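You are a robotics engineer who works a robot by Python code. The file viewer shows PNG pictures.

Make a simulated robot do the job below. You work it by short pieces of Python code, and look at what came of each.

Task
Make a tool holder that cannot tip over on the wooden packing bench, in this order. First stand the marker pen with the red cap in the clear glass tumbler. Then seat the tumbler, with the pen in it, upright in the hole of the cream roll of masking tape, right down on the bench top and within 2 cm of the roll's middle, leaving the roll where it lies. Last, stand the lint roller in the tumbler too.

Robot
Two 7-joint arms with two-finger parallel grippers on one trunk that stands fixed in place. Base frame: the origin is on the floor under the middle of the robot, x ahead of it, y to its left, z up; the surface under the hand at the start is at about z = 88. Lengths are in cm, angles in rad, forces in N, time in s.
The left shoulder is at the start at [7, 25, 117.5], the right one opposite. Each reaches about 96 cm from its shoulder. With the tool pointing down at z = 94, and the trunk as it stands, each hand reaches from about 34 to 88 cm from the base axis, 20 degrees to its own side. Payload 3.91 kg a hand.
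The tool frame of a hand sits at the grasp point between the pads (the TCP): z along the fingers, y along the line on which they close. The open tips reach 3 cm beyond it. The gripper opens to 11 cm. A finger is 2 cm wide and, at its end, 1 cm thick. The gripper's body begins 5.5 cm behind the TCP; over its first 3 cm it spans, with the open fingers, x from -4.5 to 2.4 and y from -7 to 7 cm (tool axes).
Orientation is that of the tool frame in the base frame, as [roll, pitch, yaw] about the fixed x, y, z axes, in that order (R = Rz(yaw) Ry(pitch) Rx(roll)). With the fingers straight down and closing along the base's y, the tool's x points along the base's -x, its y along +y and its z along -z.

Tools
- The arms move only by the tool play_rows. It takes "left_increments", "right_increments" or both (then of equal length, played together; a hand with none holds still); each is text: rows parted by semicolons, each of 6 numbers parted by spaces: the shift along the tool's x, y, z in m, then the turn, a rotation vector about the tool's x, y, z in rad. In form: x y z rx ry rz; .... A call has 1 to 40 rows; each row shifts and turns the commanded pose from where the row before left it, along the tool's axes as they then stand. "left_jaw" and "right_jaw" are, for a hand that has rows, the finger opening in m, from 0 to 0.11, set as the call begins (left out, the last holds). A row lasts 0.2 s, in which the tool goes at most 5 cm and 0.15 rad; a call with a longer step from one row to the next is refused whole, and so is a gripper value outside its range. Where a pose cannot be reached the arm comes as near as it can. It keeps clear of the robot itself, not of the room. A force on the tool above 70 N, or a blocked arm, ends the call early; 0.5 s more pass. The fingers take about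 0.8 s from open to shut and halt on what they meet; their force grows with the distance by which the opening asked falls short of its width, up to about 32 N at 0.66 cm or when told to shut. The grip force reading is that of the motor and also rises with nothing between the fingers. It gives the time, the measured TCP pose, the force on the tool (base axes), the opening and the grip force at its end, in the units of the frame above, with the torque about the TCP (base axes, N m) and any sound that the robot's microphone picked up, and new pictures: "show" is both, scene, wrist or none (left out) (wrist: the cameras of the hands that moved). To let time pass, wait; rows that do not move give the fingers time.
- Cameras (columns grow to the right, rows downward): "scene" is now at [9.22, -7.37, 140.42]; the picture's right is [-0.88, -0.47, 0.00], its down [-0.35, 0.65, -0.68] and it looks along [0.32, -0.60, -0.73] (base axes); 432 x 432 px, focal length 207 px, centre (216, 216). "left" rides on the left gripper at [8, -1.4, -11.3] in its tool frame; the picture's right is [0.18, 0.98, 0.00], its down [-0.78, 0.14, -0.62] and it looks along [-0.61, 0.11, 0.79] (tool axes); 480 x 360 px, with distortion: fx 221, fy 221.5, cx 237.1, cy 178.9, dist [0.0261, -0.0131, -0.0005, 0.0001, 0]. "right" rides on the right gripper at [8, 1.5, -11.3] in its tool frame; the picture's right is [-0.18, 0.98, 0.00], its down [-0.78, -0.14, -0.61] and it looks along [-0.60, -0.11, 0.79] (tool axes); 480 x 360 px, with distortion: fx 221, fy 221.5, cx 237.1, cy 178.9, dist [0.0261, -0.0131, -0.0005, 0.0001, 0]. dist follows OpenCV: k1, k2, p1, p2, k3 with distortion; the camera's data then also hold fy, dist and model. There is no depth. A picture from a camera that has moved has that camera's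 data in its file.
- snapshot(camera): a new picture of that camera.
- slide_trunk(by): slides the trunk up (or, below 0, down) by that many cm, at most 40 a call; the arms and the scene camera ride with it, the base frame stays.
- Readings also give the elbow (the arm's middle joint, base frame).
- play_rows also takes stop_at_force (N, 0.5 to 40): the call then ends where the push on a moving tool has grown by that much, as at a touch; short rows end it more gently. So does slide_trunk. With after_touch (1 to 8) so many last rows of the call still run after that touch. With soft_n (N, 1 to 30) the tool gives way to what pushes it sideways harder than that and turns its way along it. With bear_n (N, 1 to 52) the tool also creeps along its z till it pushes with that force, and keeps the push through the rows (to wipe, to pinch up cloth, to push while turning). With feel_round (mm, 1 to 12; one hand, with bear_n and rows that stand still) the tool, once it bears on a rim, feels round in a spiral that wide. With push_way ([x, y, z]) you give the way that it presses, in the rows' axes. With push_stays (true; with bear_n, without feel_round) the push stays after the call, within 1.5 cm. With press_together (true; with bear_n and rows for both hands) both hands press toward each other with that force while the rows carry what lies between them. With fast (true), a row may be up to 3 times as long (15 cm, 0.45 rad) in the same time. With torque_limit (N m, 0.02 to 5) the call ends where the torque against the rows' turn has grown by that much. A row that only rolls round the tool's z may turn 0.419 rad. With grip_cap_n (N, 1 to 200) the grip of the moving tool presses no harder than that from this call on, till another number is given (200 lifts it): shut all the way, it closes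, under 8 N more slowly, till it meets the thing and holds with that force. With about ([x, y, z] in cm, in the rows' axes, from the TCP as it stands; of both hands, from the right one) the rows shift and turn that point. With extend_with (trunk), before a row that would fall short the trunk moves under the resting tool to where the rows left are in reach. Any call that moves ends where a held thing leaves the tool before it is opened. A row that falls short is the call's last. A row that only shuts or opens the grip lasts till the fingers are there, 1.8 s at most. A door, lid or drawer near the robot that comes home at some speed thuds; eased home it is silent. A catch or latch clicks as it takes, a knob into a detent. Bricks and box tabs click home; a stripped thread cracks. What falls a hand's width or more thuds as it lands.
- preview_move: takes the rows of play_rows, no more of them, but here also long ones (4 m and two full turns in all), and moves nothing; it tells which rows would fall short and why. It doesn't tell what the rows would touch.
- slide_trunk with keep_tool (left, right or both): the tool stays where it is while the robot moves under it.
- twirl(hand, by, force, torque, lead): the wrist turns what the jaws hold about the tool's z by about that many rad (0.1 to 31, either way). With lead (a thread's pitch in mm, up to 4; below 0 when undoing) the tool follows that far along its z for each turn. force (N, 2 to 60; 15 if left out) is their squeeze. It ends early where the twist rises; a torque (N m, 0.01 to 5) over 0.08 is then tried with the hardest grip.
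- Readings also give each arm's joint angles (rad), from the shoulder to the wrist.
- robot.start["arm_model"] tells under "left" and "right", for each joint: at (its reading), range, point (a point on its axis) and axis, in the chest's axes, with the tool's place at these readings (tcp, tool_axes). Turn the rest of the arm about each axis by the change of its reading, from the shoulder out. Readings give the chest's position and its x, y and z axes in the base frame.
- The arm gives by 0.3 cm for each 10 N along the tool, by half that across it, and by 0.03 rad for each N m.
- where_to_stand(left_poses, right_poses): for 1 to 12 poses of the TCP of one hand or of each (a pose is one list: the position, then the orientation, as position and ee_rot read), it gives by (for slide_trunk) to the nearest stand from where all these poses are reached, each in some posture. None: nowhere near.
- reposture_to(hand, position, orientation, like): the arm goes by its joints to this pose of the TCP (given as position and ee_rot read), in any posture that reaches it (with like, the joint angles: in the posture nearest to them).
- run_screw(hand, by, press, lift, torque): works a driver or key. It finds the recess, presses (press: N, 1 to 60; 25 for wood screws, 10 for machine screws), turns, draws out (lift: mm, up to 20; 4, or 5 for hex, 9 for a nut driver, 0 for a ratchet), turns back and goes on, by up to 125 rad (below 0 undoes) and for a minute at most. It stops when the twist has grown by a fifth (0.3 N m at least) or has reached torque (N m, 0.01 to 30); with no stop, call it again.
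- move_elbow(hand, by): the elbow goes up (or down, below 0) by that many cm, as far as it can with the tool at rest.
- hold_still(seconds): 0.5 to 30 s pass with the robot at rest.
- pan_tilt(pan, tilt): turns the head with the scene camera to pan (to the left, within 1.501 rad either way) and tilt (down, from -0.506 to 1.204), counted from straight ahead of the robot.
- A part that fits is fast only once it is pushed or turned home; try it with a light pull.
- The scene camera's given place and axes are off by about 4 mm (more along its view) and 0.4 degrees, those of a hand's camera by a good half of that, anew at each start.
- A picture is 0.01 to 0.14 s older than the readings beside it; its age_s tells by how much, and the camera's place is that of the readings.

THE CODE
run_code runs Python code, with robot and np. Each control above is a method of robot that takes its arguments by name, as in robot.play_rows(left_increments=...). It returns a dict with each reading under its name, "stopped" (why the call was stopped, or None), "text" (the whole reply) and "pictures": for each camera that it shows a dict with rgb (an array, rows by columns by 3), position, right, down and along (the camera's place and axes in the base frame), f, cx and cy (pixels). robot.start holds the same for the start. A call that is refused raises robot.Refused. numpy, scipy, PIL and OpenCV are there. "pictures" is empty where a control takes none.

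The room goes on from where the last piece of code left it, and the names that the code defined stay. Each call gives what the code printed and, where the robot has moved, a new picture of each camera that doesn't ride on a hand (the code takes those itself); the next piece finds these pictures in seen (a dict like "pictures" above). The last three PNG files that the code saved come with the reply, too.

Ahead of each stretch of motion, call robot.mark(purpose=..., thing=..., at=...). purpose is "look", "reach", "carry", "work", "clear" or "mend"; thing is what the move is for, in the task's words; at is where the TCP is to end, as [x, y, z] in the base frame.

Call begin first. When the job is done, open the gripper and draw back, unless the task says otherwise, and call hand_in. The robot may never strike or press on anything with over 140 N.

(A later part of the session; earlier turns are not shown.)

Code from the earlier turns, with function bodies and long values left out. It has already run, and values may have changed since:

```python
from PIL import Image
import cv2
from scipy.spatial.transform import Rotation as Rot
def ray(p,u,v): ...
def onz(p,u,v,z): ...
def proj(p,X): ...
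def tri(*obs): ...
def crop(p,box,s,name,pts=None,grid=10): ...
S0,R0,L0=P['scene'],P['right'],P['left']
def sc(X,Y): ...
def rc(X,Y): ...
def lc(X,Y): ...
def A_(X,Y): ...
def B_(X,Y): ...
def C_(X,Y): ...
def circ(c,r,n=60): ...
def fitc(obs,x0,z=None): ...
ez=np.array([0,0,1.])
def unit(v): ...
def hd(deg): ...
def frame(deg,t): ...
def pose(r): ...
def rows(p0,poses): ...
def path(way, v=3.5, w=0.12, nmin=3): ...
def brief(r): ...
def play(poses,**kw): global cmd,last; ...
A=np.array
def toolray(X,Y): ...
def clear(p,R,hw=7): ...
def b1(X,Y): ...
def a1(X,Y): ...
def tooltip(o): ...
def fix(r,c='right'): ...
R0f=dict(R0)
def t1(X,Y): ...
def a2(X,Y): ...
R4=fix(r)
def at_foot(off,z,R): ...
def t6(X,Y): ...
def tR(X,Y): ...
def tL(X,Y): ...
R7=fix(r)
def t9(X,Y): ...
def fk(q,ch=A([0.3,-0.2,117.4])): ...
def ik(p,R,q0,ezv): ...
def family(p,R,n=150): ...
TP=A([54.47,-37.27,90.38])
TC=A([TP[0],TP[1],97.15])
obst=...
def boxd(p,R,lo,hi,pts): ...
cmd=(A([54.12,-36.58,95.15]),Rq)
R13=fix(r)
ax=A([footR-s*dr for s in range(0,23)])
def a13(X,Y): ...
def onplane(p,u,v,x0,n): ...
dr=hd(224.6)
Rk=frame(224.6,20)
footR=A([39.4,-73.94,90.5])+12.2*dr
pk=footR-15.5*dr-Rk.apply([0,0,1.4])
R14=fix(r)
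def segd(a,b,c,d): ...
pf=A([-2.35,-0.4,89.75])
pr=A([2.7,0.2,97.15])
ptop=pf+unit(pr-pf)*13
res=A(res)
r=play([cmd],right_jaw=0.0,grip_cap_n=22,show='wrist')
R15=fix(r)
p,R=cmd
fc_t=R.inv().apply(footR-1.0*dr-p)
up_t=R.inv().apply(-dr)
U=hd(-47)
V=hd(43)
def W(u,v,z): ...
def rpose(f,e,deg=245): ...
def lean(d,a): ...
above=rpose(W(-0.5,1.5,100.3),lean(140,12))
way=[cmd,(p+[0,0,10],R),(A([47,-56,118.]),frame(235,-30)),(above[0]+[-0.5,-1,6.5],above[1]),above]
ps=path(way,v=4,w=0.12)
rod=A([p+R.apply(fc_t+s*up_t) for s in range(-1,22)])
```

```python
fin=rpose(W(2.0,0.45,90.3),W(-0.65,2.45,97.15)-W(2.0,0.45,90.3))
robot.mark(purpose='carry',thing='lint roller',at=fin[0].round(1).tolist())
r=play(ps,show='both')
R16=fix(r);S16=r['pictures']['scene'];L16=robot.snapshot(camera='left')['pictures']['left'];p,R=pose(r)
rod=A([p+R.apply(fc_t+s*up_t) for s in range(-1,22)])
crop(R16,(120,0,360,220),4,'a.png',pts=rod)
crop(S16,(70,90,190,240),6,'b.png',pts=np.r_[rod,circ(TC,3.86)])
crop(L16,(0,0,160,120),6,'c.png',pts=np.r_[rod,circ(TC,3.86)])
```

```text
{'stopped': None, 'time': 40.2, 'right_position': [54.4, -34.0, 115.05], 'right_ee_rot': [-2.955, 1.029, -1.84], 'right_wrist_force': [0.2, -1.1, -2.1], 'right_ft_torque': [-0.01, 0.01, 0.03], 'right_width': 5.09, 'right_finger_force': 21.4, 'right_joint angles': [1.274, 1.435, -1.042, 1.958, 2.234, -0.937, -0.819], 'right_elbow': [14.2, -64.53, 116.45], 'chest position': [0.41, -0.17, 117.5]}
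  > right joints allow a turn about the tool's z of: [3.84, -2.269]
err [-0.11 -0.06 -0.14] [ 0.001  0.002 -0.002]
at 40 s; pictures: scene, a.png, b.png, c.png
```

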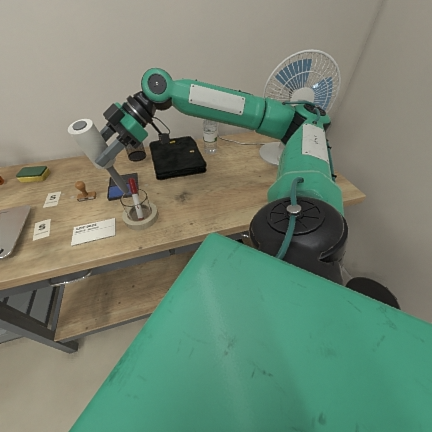

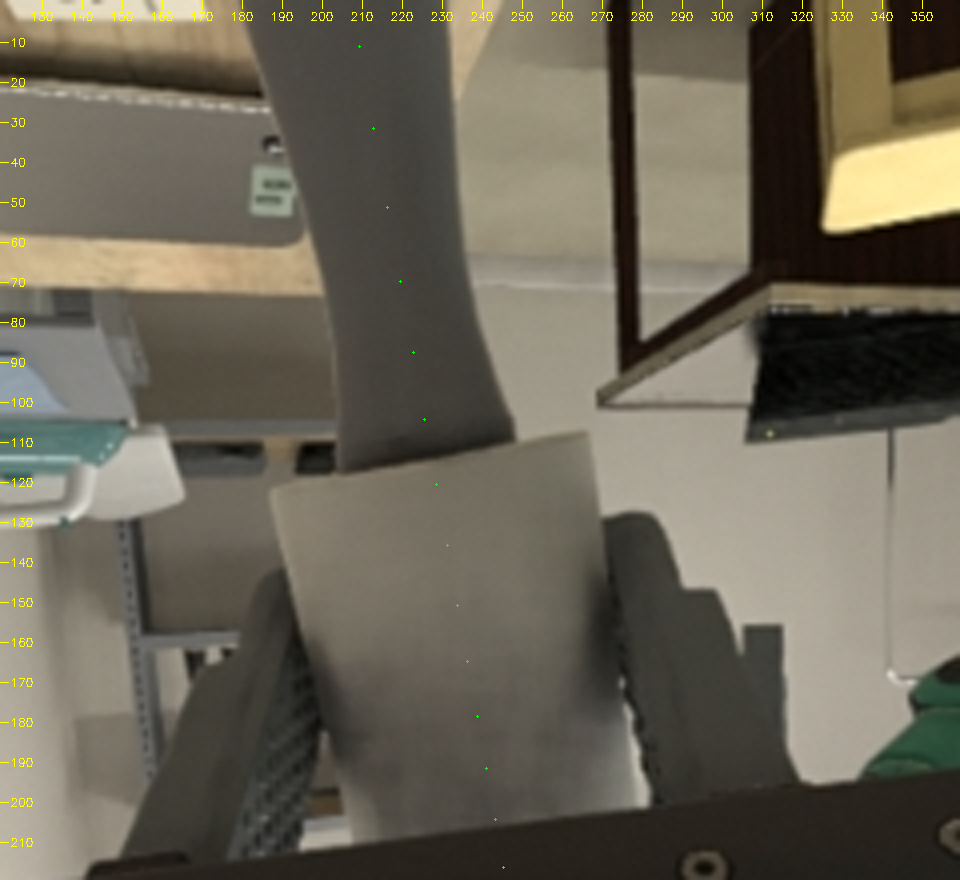

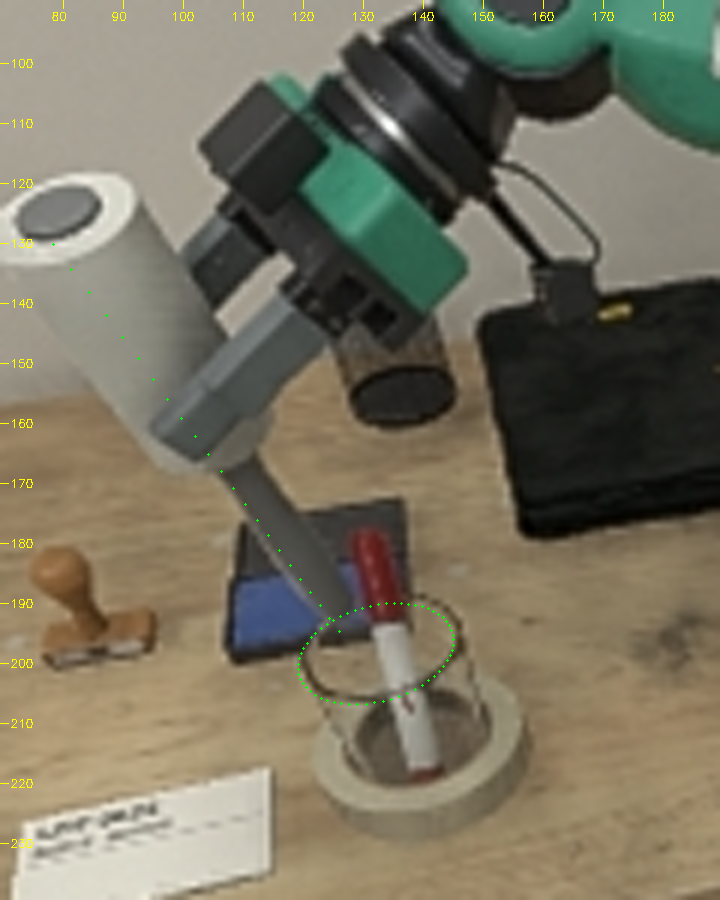

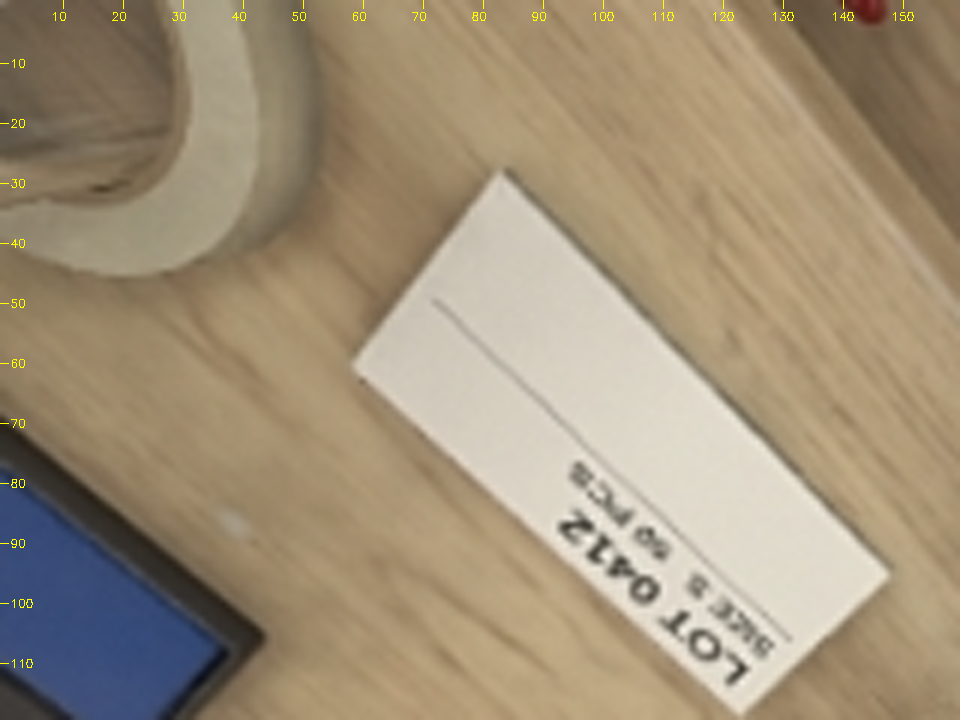

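```python
w1=rpose(W(0.0,1.95,96),lean(150,13))
f2=W(1.1,1.55,92.6);w2=rpose(f2,W(-0.3,2.15,97.15)-f2)
ps=path([cmd,w1,w2],v=1.8)
pen3=(W(*pf),W(*ptop))
for q,Q in ps+path([w2,fin],v=0.6):
    f=q+Q.apply(fc_t);e=Q.apply(up_t);g=f+e*(97.15-f[2])/e[2]
    print(f[2].round(1),'foot r',np.linalg.norm((f-TC)[:2]).round(2),'rim r',np.linalg.norm((g-TC)[:2]).round(2),'pen',segd(f,f+11*e,*pen3).round(2),'body',boxd(q,Q,[-4.5,-6,-14],[2.4,6,-5.5],obst),'cam',boxd(q,Q,[5.5,-1,-14.5],[11,4,-9],obst))
r=play(ps,stop_at_force=3,show='both')
R17=fix(r);S17=r['pictures']['scene'];p,R=pose(r)
rod=A([p+R.apply(fc_t+s*up_t) for s in range(-1,22)])
crop(R17,(80,0,380,220),3,'a.png',pts=np.r_[rod,circ(TC,3.86)])
crop(S17,(85,140,185,240),9,'b.png',pts=np.r_[rod])
```

```text
99.8 foot r 1.61 rim r 1.2 pen 4.27 body 14.2 cam 11.9
98.7 foot r 1.66 rim r 1.44 pen 3.65 body 13.2 cam 11.1
97.1 foot r 1.72 rim r 1.72 pen 2.77 body 11.7 cam 10.2
95.6 foot r 1.76 rim r 1.93 pen 2.04 body 10.3 cam 9.4
94.1 foot r 1.81 rim r 2.08 pen 1.72 body 8.9 cam 8.9
93.1 foot r 1.86 rim r 2.14 pen 1.77 body 8.0 cam 8.5
92.6 foot r 1.9 rim r 2.17 pen 1.79 body 7.6 cam 8.4
92.5 foot r 1.88 rim r 2.17 pen 1.75 body 7.5 cam 8.4
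92.2 foot r 1.85 rim r 2.17 pen 1.7 body 7.3 cam 8.3
91.8 foot r 1.83 rim r 2.19 pen 1.63 body 6.9 cam 8.1
91.4 foot r 1.85 rim r 2.24 pen 1.58 body 6.6 cam 7.9
91.0 foot r 1.89 rim r 2.31 pen 1.54 body 6.3 cam 7.7
90.7 foot r 1.96 rim r 2.41 pen 1.53 body 6.0 cam 7.5
90.4 foot r 2.02 rim r 2.49 pen 1.52 body 5.8 cam 7.4
90.3 foot r 2.05 rim r 2.53 pen 1.53 body 5.7 cam 7.3
{'stopped': None, 'time': 43.8, 'right_position': [54.14, -33.77, 107.12], 'right_ee_rot': [-2.755, 0.951, -1.661], 'right_wrist_force': [-0.4, 0.1, -0.6], 'right_ft_torque': [0.0, 0.0, -0.02], 'right_width': 5.09, 'right_finger_force': 21.1, 'right_joint angles': [1.131, 1.471, -1.101, 2.025, 2.138, -0.761, -0.99], 'right_elbow': [12.62, -64.56, 115.58], 'chest position': [0.42, -0.17, 117.49]}
  > right joints allow a turn about the tool's z of: [4.014, -1.92]
err [-0.03 -0.08  0.02] [ 0.     0.005 -0.001]
at 44 s; pictures: scene, a.png, b.png
```

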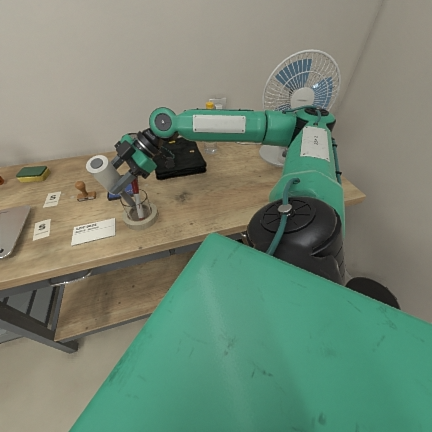

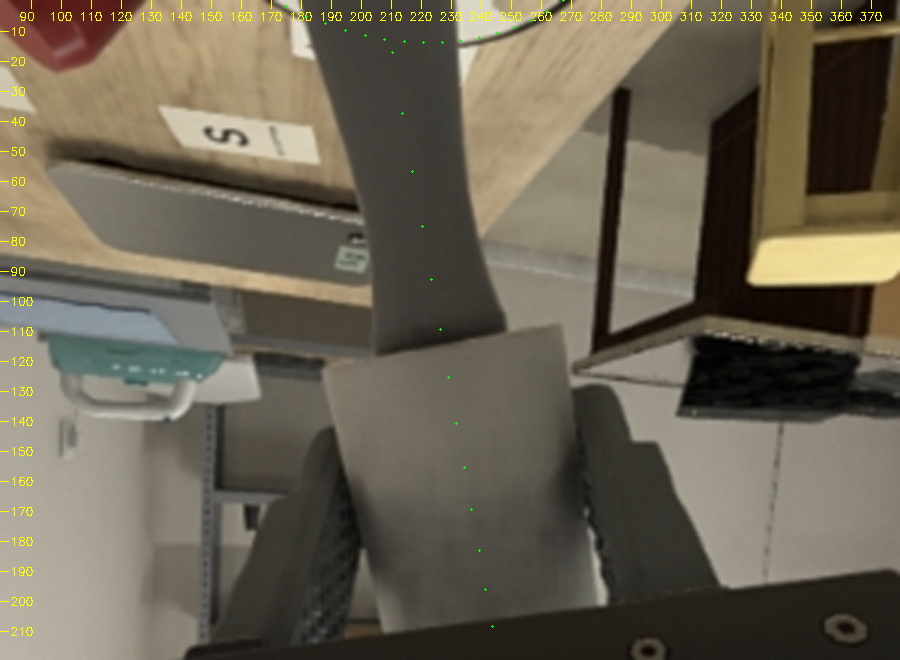

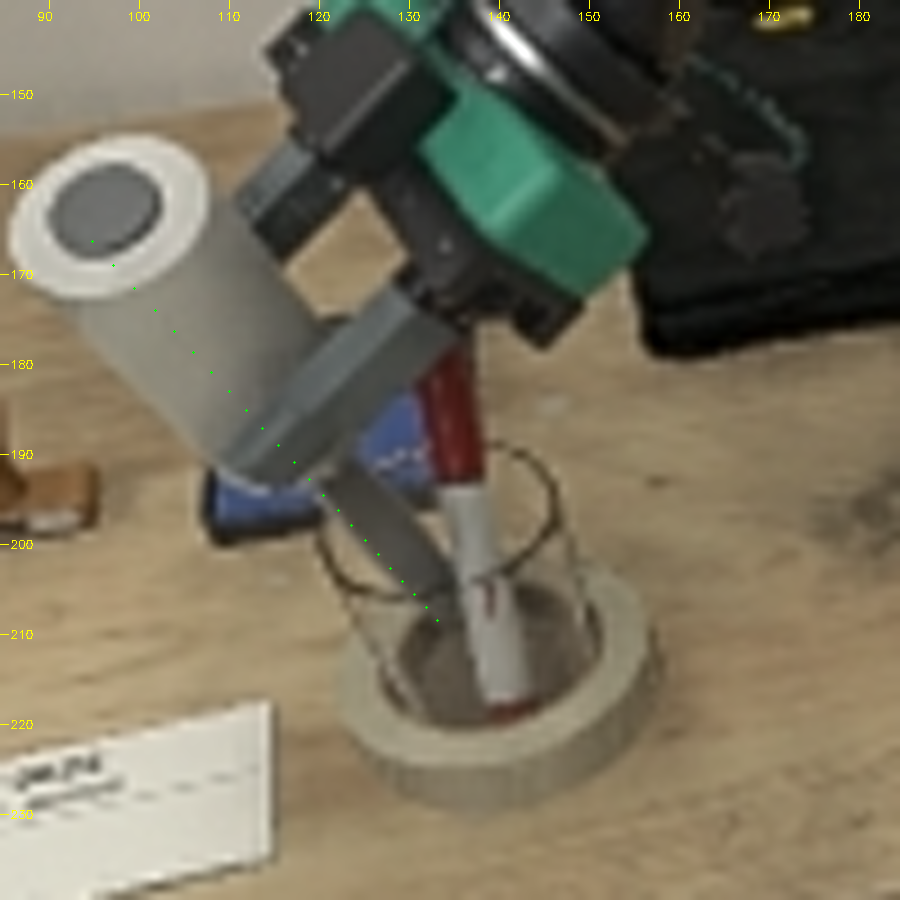

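```python
ff=W(1.95,0.55,90.3);fin=rpose(ff,W(-0.75,2.55,97.15)-ff)
ps=path([cmd,fin,(fin[0]-[0,0,0.01],fin[1]),(fin[0]-[0,0,0.7],fin[1])],v=0.45)
r=play(ps,stop_at_force=2.5,show='both')
R18=fix(r);S18=r['pictures']['scene'];p,R=pose(r)
rod=A([p+R.apply(fc_t+s*up_t) for s in range(-1,22)]);print(rod[1],(rod[1]-TC)@U,(rod[1]-TC)@V)
crop(R18,(60,0,380,220),3,'a.png',pts=np.r_[rod,circ(TC,3.86)])
crop(S18,(85,140,185,240),9,'b.png',pts=np.r_[rod])
```

```text
{'stopped': None, 'time': 46.5, 'right_position': [54.88, -32.86, 103.68], 'right_ee_rot': [-2.804, 0.795, -1.713], 'right_wrist_force': [0.1, -0.4, -1.1], 'right_ft_torque': [0.0, -0.02, 0.03], 'right_width': 5.09, 'right_finger_force': 21.2, 'right_joint angles': [1.145, 1.401, -1.133, 2.032, 1.88, -0.836, -0.812], 'right_elbow': [15.25, -64.01, 114.89], 'chest position': [0.42, -0.15, 117.49]}
  > right joints allow a turn about the tool's z of: [3.84, -2.094]
err [-0.01 -0.02  0.14] [-0.002 -0.001  0.001]
[ 56.21980517 -38.36377403  89.75127388] 1.993299943744243 0.533774396078586
at 47 s; pictures: scene, a.png, b.png
```

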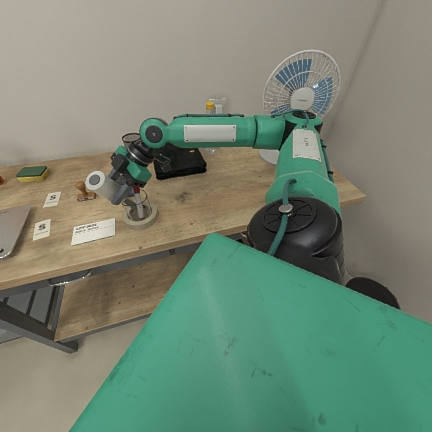

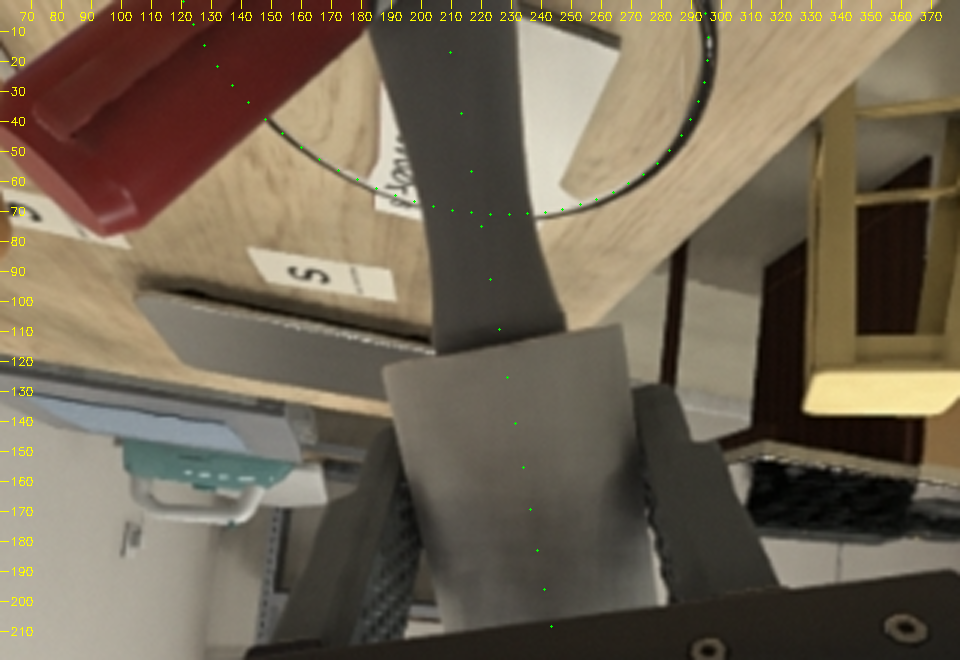

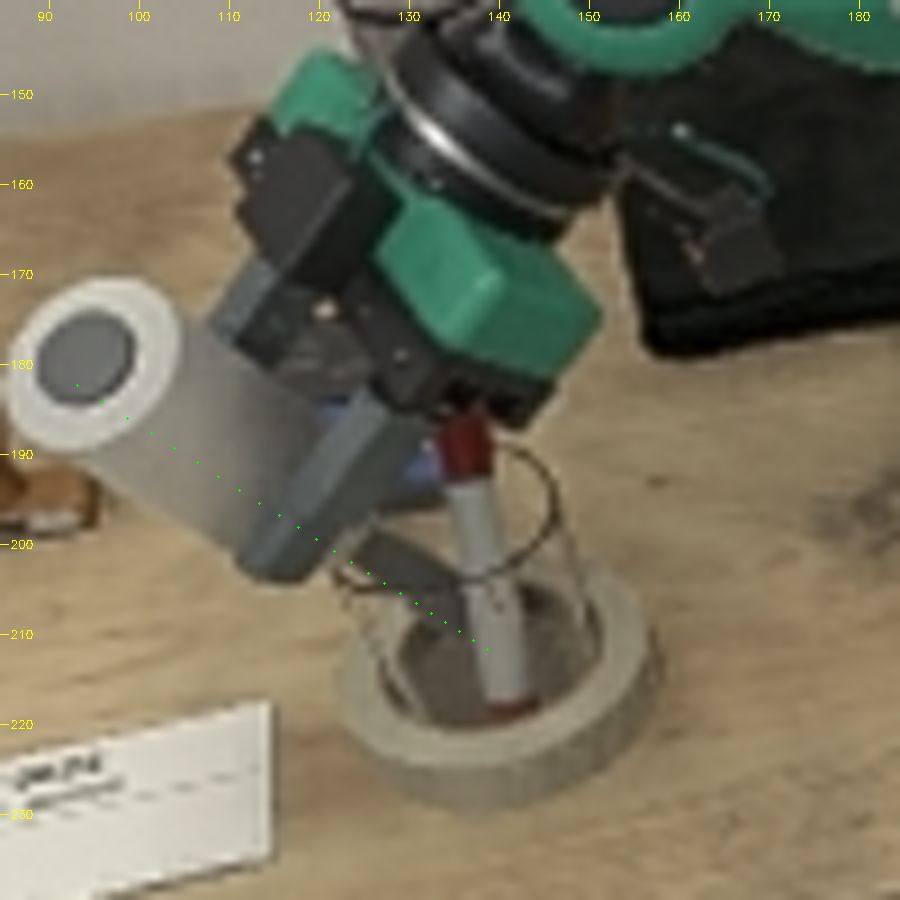

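```python
e=cmd[1].apply(up_t)
r=play(path([cmd,(cmd[0]-0.9*unit(e*0.7+ez*0.3),cmd[1])],v=0.2),stop_at_force=2.2,show='both')
R19=fix(r);S19=r['pictures']['scene'];p,R=pose(r)
rod=A([p+R.apply(fc_t+s*up_t) for s in range(-1,22)]);print(rod[1],(rod[1]-TC)@U,(rod[1]-TC)@V)
crop(R19,(60,0,380,220),3,'a.png',pts=np.r_[rod,circ(TC,3.86)])
crop(S19,(85,140,185,240),9,'b.png',pts=np.r_[rod])
```

```text
{'stopped': "stopped in row 3 (right hand): the force on the tool changed by as much as was asked; the commanded pose now lies on the row's line, as far along as the tool got", 'time': 47.6, 'right_position': [54.83, -32.91, 103.66], 'right_ee_rot': [-2.808, 0.792, -1.714], 'right_wrist_force': [-0.1, 0.2, 1.5], 'right_ft_torque': [-0.12, 0.02, 0.01], 'right_width': 5.09, 'right_finger_force': 20.7, 'right_joint angles': [1.145, 1.403, -1.131, 2.032, 1.876, -0.84, -0.808], 'right_elbow': [14.97, -64.28, 114.79], 'chest position': [0.41, -0.07, 117.49]}
  > right joints allow a turn about the tool's z of: [3.84, -2.094]
  > stopped in row 3 (right hand): the force on the tool changed by as much as was asked; the commanded pose now lies on the row's line, as far along as the tool got
err [-0.09  0.22  0.97] [-0.005  0.002  0.003]
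[ 56.13541926 -38.4471168   89.74122721] 1.996701931873201 0.4152188164415835
at 48 s; pictures: scene, a.png, b.png
```

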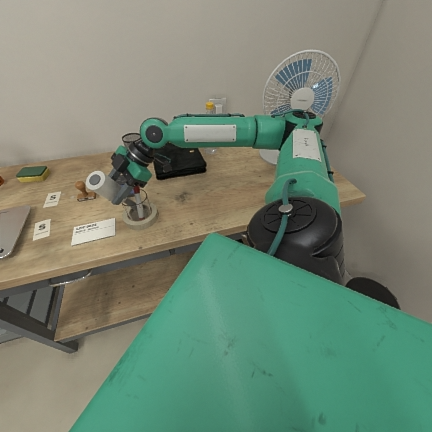

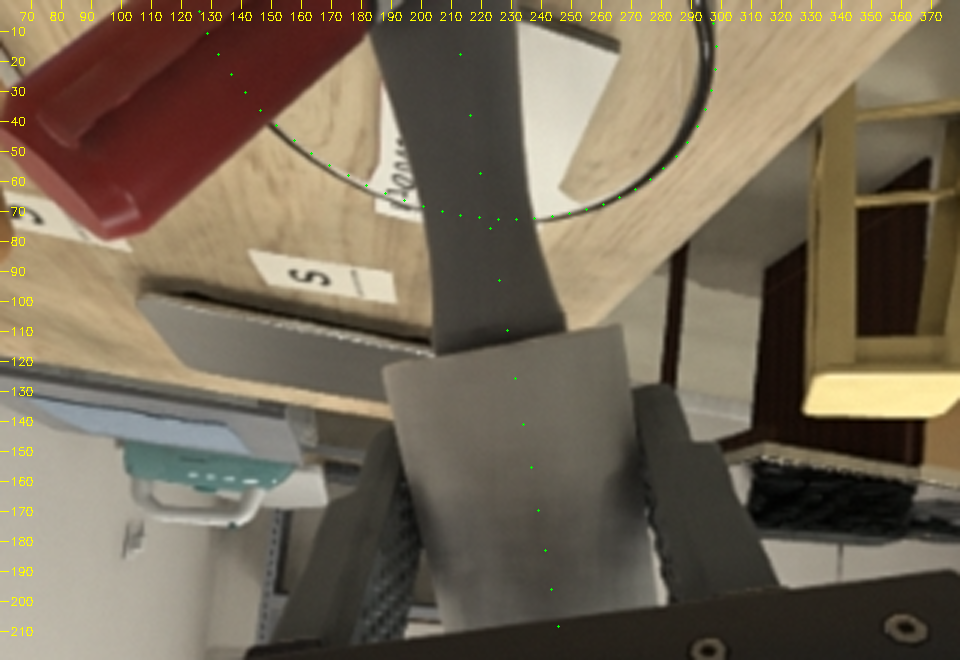

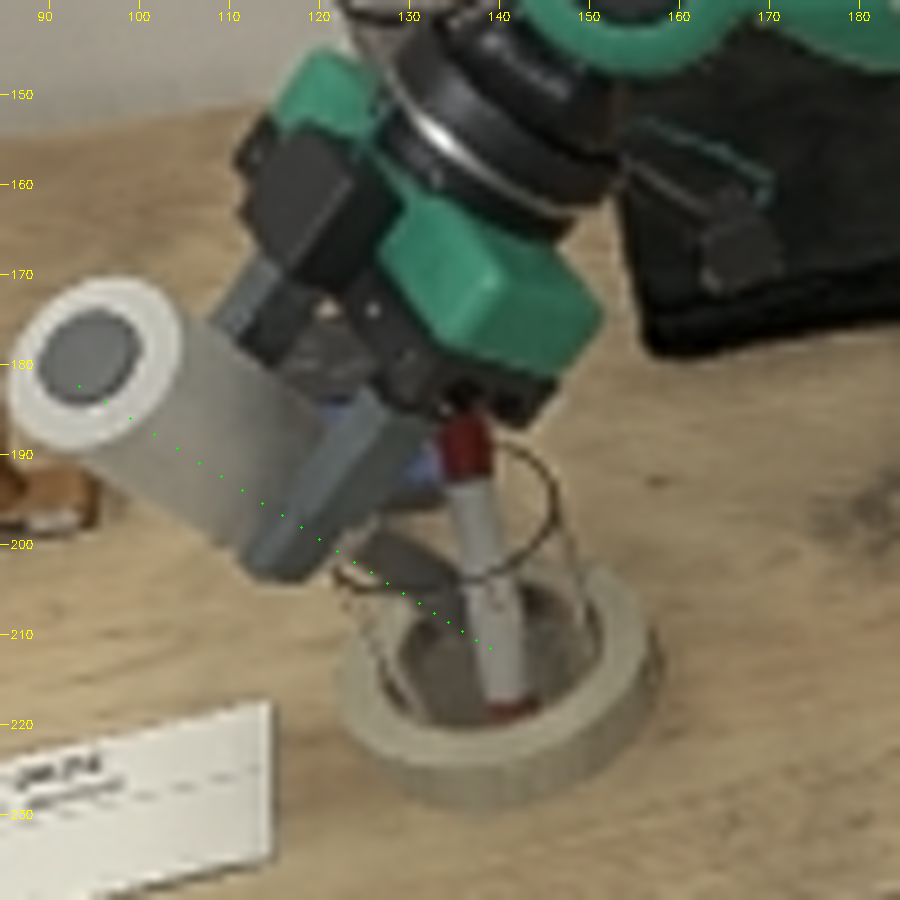

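```python
back=cmd[0]-cmd[1].apply([0,0,13])+[0,0,2]
robot.mark(purpose='clear',thing='lint roller',at=back.round(1).tolist())
r=play([cmd],right_jaw=0.066,show='both')
R20=fix(r);S20=r['pictures']['scene']
crop(R20,(60,0,380,220),3,'a.png',pts=np.r_[rod,circ(TC,3.86)])
crop(S20,(75,140,185,240),8,'b.png',pts=np.r_[rod])
```

```text
{'stopped': None, 'time': 48.2, 'right_position': [54.85, -32.83, 103.64], 'right_ee_rot': [-2.809, 0.792, -1.714], 'right_wrist_force': [0.7, 0.0, -0.7], 'right_ft_torque': [0.02, -0.01, -0.01], 'right_width': 6.59, 'right_finger_force': 0.1, 'right_joint angles': [1.145, 1.401, -1.131, 2.032, 1.874, -0.84, -0.806], 'right_elbow': [15.29, -64.18, 114.69], 'chest position': [0.43, -0.08, 117.49]}
  > right joints allow a turn about the tool's z of: [3.84, -2.094]
err [ 0.02  0.08 -0.02] [0.    0.001 0.001]
at 48 s; pictures: scene, a.png, b.png
```

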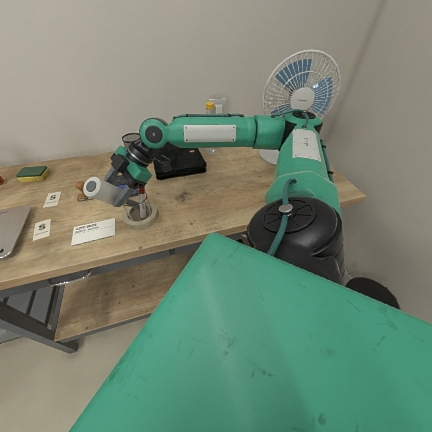

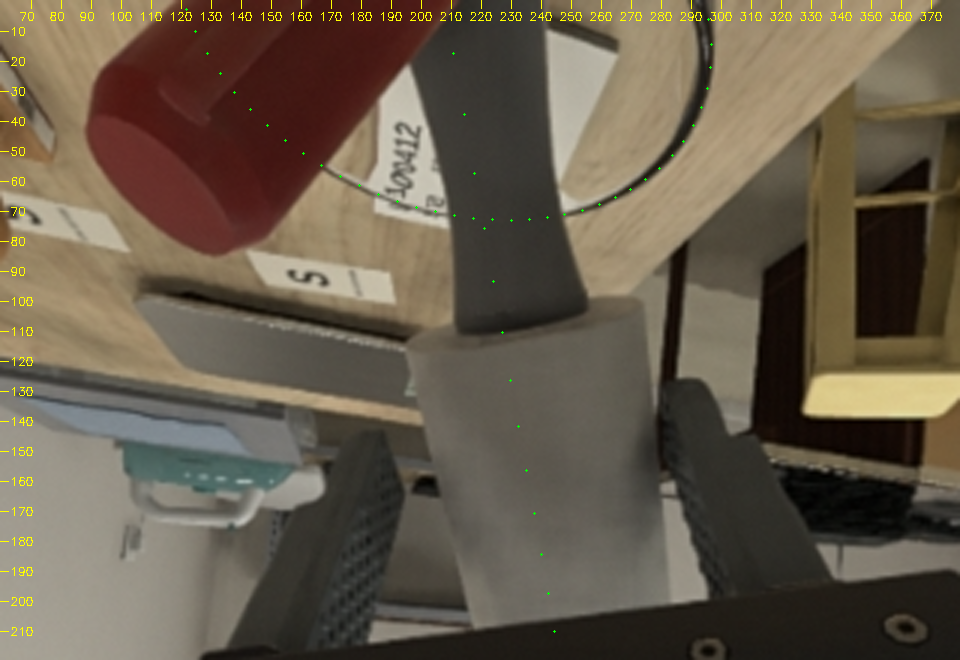

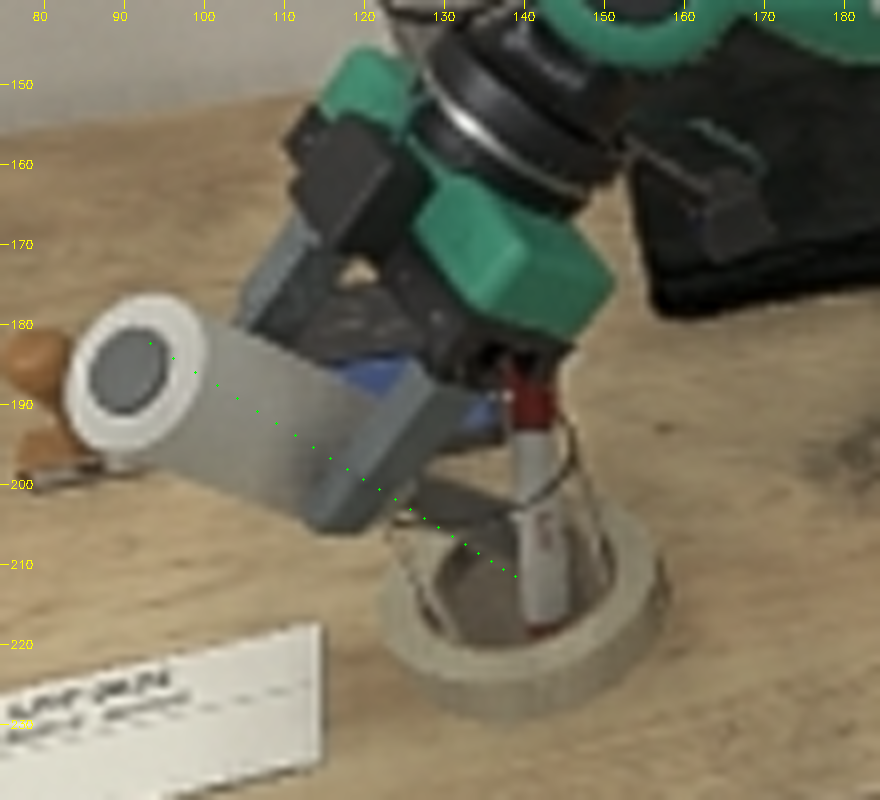

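```python
r=play([cmd],right_jaw=0.10,show='both')
R21=fix(r);S21=r['pictures']['scene']
crop(R21,(60,0,380,220),3,'a.png',pts=np.r_[rod,circ(TC,3.86)])
crop(S21,(75,140,185,240),8,'b.png',pts=np.r_[rod])
```

```text
{'stopped': None, 'time': 48.9, 'right_position': [54.76, -32.89, 103.61], 'right_ee_rot': [-2.811, 0.793, -1.716], 'right_wrist_force': [-0.6, -0.5, 0.1], 'right_ft_torque': [-0.01, 0.03, -0.01], 'right_width': 9.97, 'right_finger_force': 0.0, 'right_joint angles': [1.145, 1.403, -1.131, 2.032, 1.88, -0.841, -0.808], 'right_elbow': [15.01, -64.16, 114.81], 'chest position': [0.42, -0.08, 117.49]}
  > right joints allow a turn about the tool's z of: [3.84, -2.094]
err [-0.07  0.02 -0.05] [0.001 0.002 0.   ]
at 49 s; pictures: scene, a.png, b.png
```

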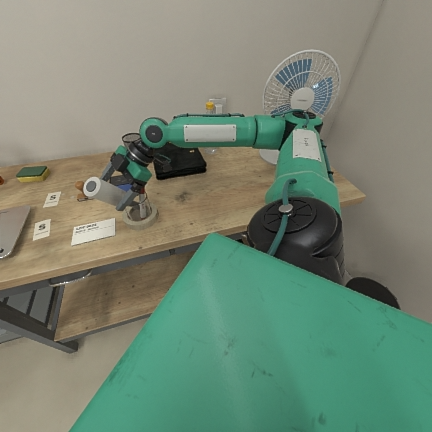

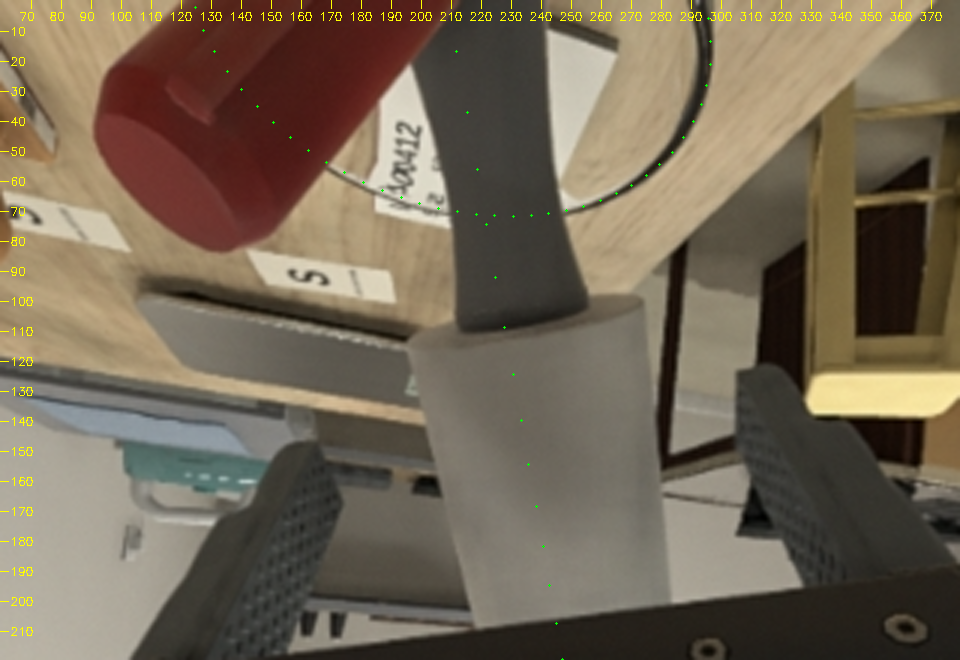

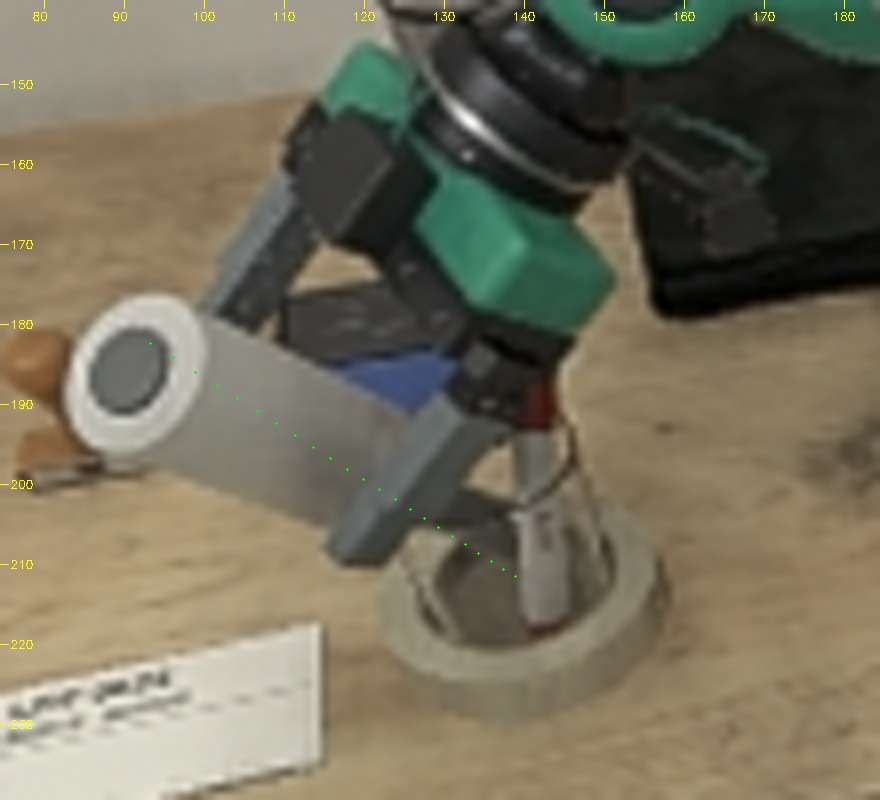

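```python
back=cmd[0]-cmd[1].apply([0,0,17])+[0,0,1]
robot.mark(purpose='clear',thing='lint roller',at=back.round(1).tolist())
r=play(path([cmd,(back,cmd[1])],v=3.5),show='both')
R22=fix(r);S22=r['pictures']['scene'];L22=robot.snapshot(camera='left')['pictures']['left']
crop(R22,(100,0,380,220),4,'a.png',pts=np.r_[circ(TC,3.86),circ(TP,5.62)])
crop(S22,(70,150,185,240),8,'b.png')
crop(L22,(0,0,90,70),9,'c.png')
```

```text
{'stopped': None, 'time': 50.9, 'right_position': [47.76, -43.53, 115.76], 'right_ee_rot': [-2.811, 0.791, -1.715], 'right_wrist_force': [-0.4, -0.7, 0.8], 'right_ft_torque': [0.0, -0.01, 0.0], 'right_width': 9.97, 'right_finger_force': 0.1, 'right_joint angles': [1.244, 1.674, -0.962, 1.983, 2.229, -1.136, -1.004], 'right_elbow': [5.01, -65.03, 119.09], 'chest position': [0.38, -0.11, 117.49]}
  > right joints allow a turn about the tool's z of: [4.014, -1.92]
err [ 0.07 -0.1  -0.18] [-0.001  0.002  0.001]
at 51 s; pictures: scene, a.png, b.png, c.png
```

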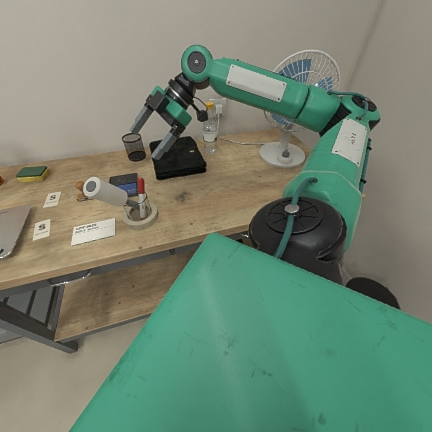

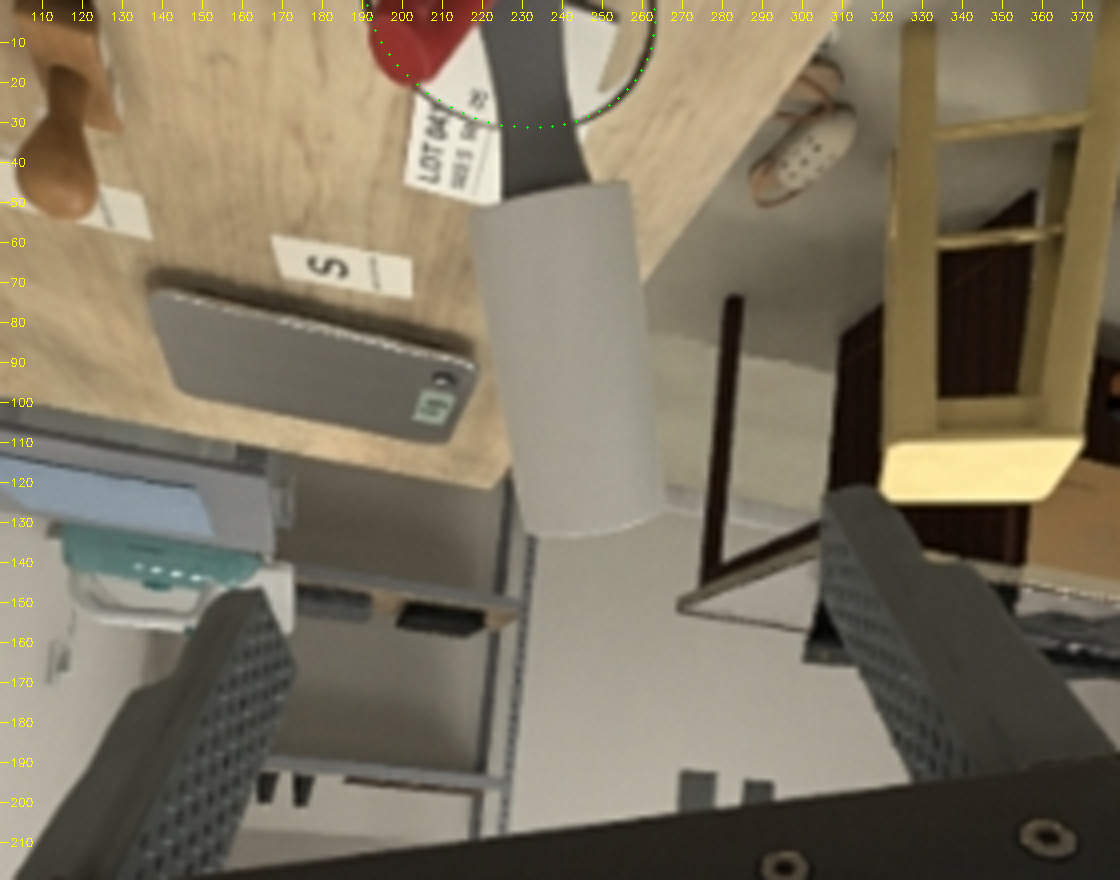

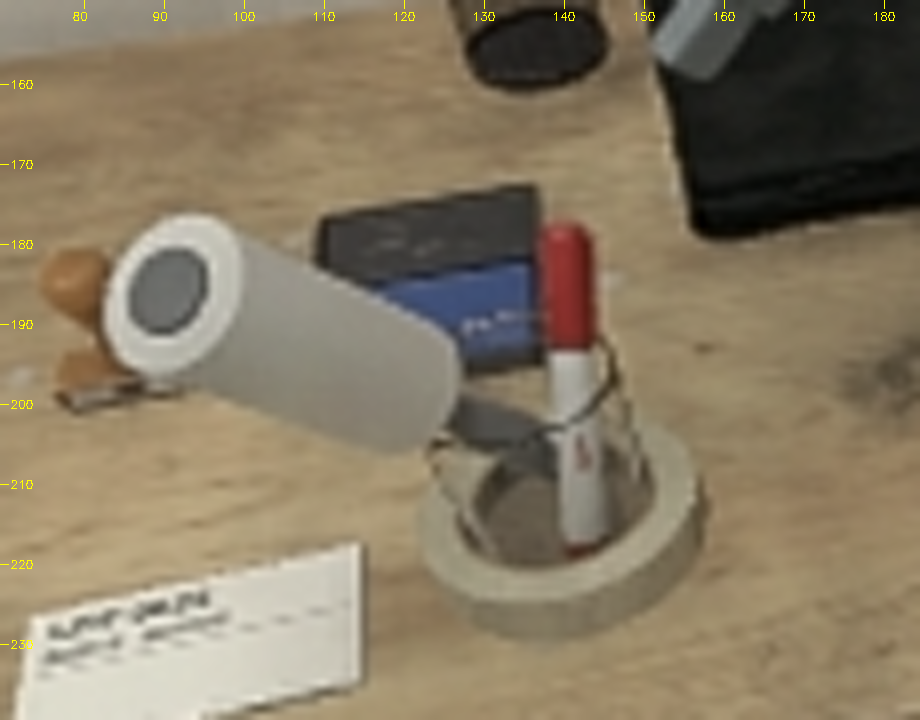

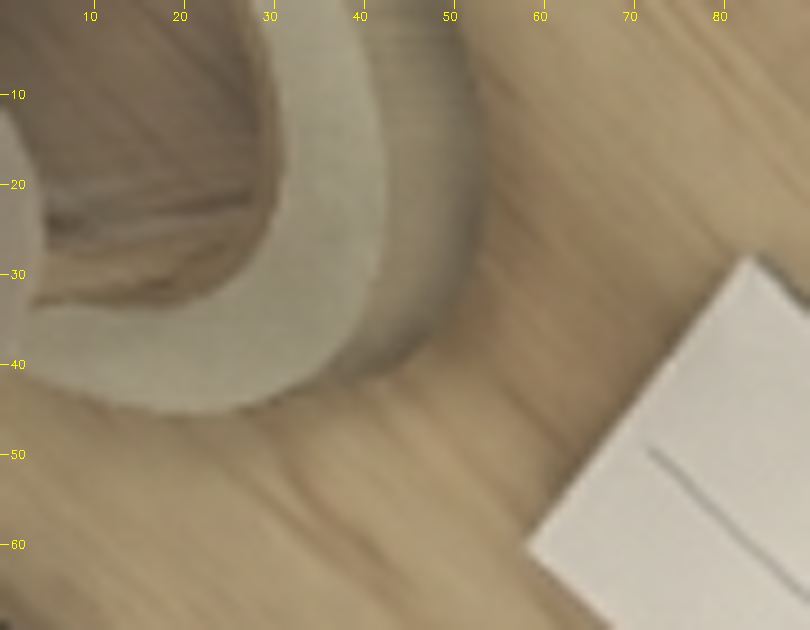

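```python
top,er=tri((S22,70+168/8-.5-1.1,150+290/8-.5+1.1),(R22,100+592/4-.5,520/4-.5))
neck,er2=tri((R21,60+524/3-.5,318/3-.5),(R22,100+550/4-.5,198/4-.5))
e=unit(top-neck);print(top,er,neck,er2,'lean',np.degrees(np.arccos(e[2])),'tip',neck-12*e)
rr=[(R21,60+X/3-.5,Y/3-.5) for X,Y in [(705,50),(690,130),(640,185),(570,211),(400,200),(335,168)]]+[(R22,100+X/4-.5,Y/4-.5) for X,Y in [(653,30),(635,85),(585,121),(480,120),(420,90)]]
print('rim',fitc(rr,[54,-37,97,4]),'roll centre',TP)
Image.fromarray(np.concatenate([cv2.resize(s['rgb'][90:260,0:340],None,fx=3,fy=3,interpolation=cv2.INTER_CUBIC) for s in (S0,robot.snapshot(camera='scene')['pictures']['scene'])])).save('a.png')
```

```text
[ 55.48 -28.01 107.84] [0.0, 0.0] [ 55.25 -33.3   99.33] [0.04, 0.04] lean 31.890241048664357 tip [ 54.97462864 -39.6335412   89.14125982]
rim (array([ 54.5 , -37.13,  97.16,   3.81]), np.float64(0.07)) roll centre [ 54.47 -37.27  90.38]
at 51 s; pictures: a.png
```

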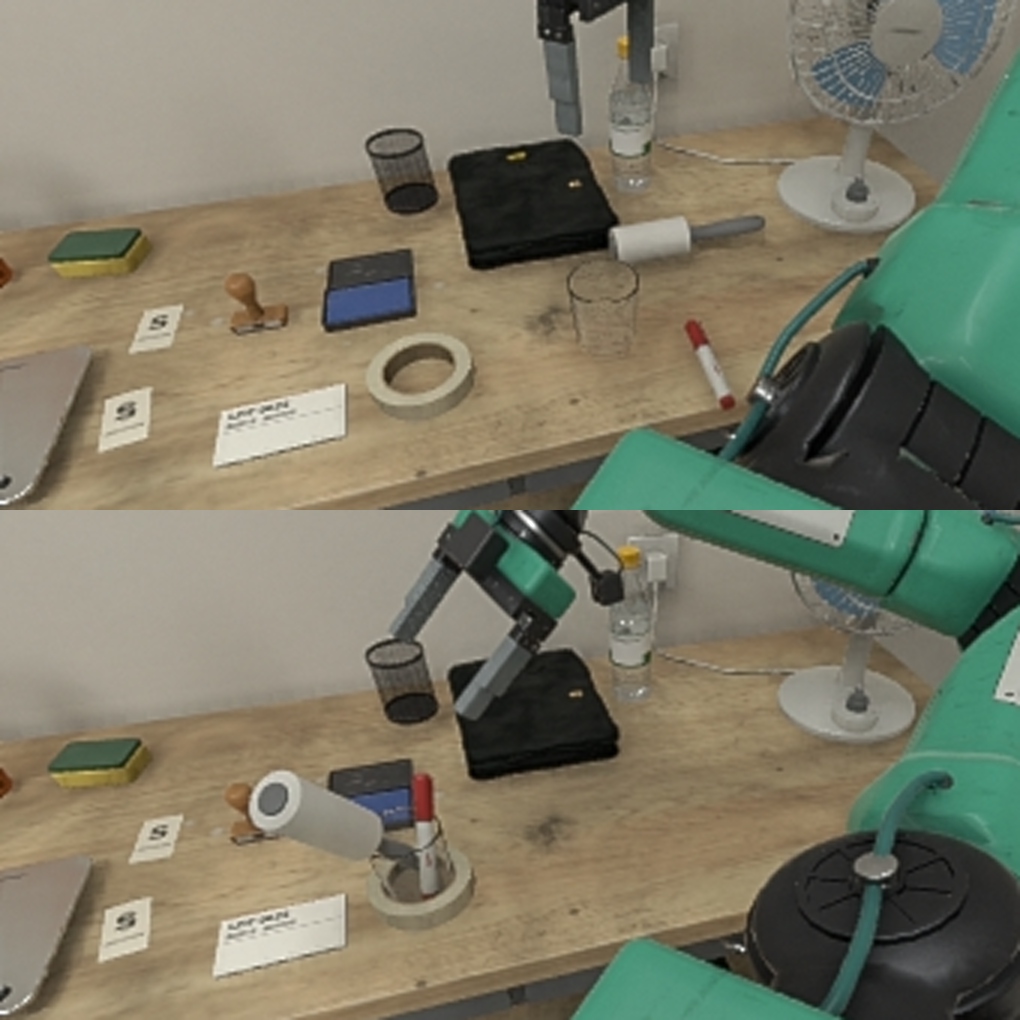

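Request:
hand_in()

```text
Handed in.
```

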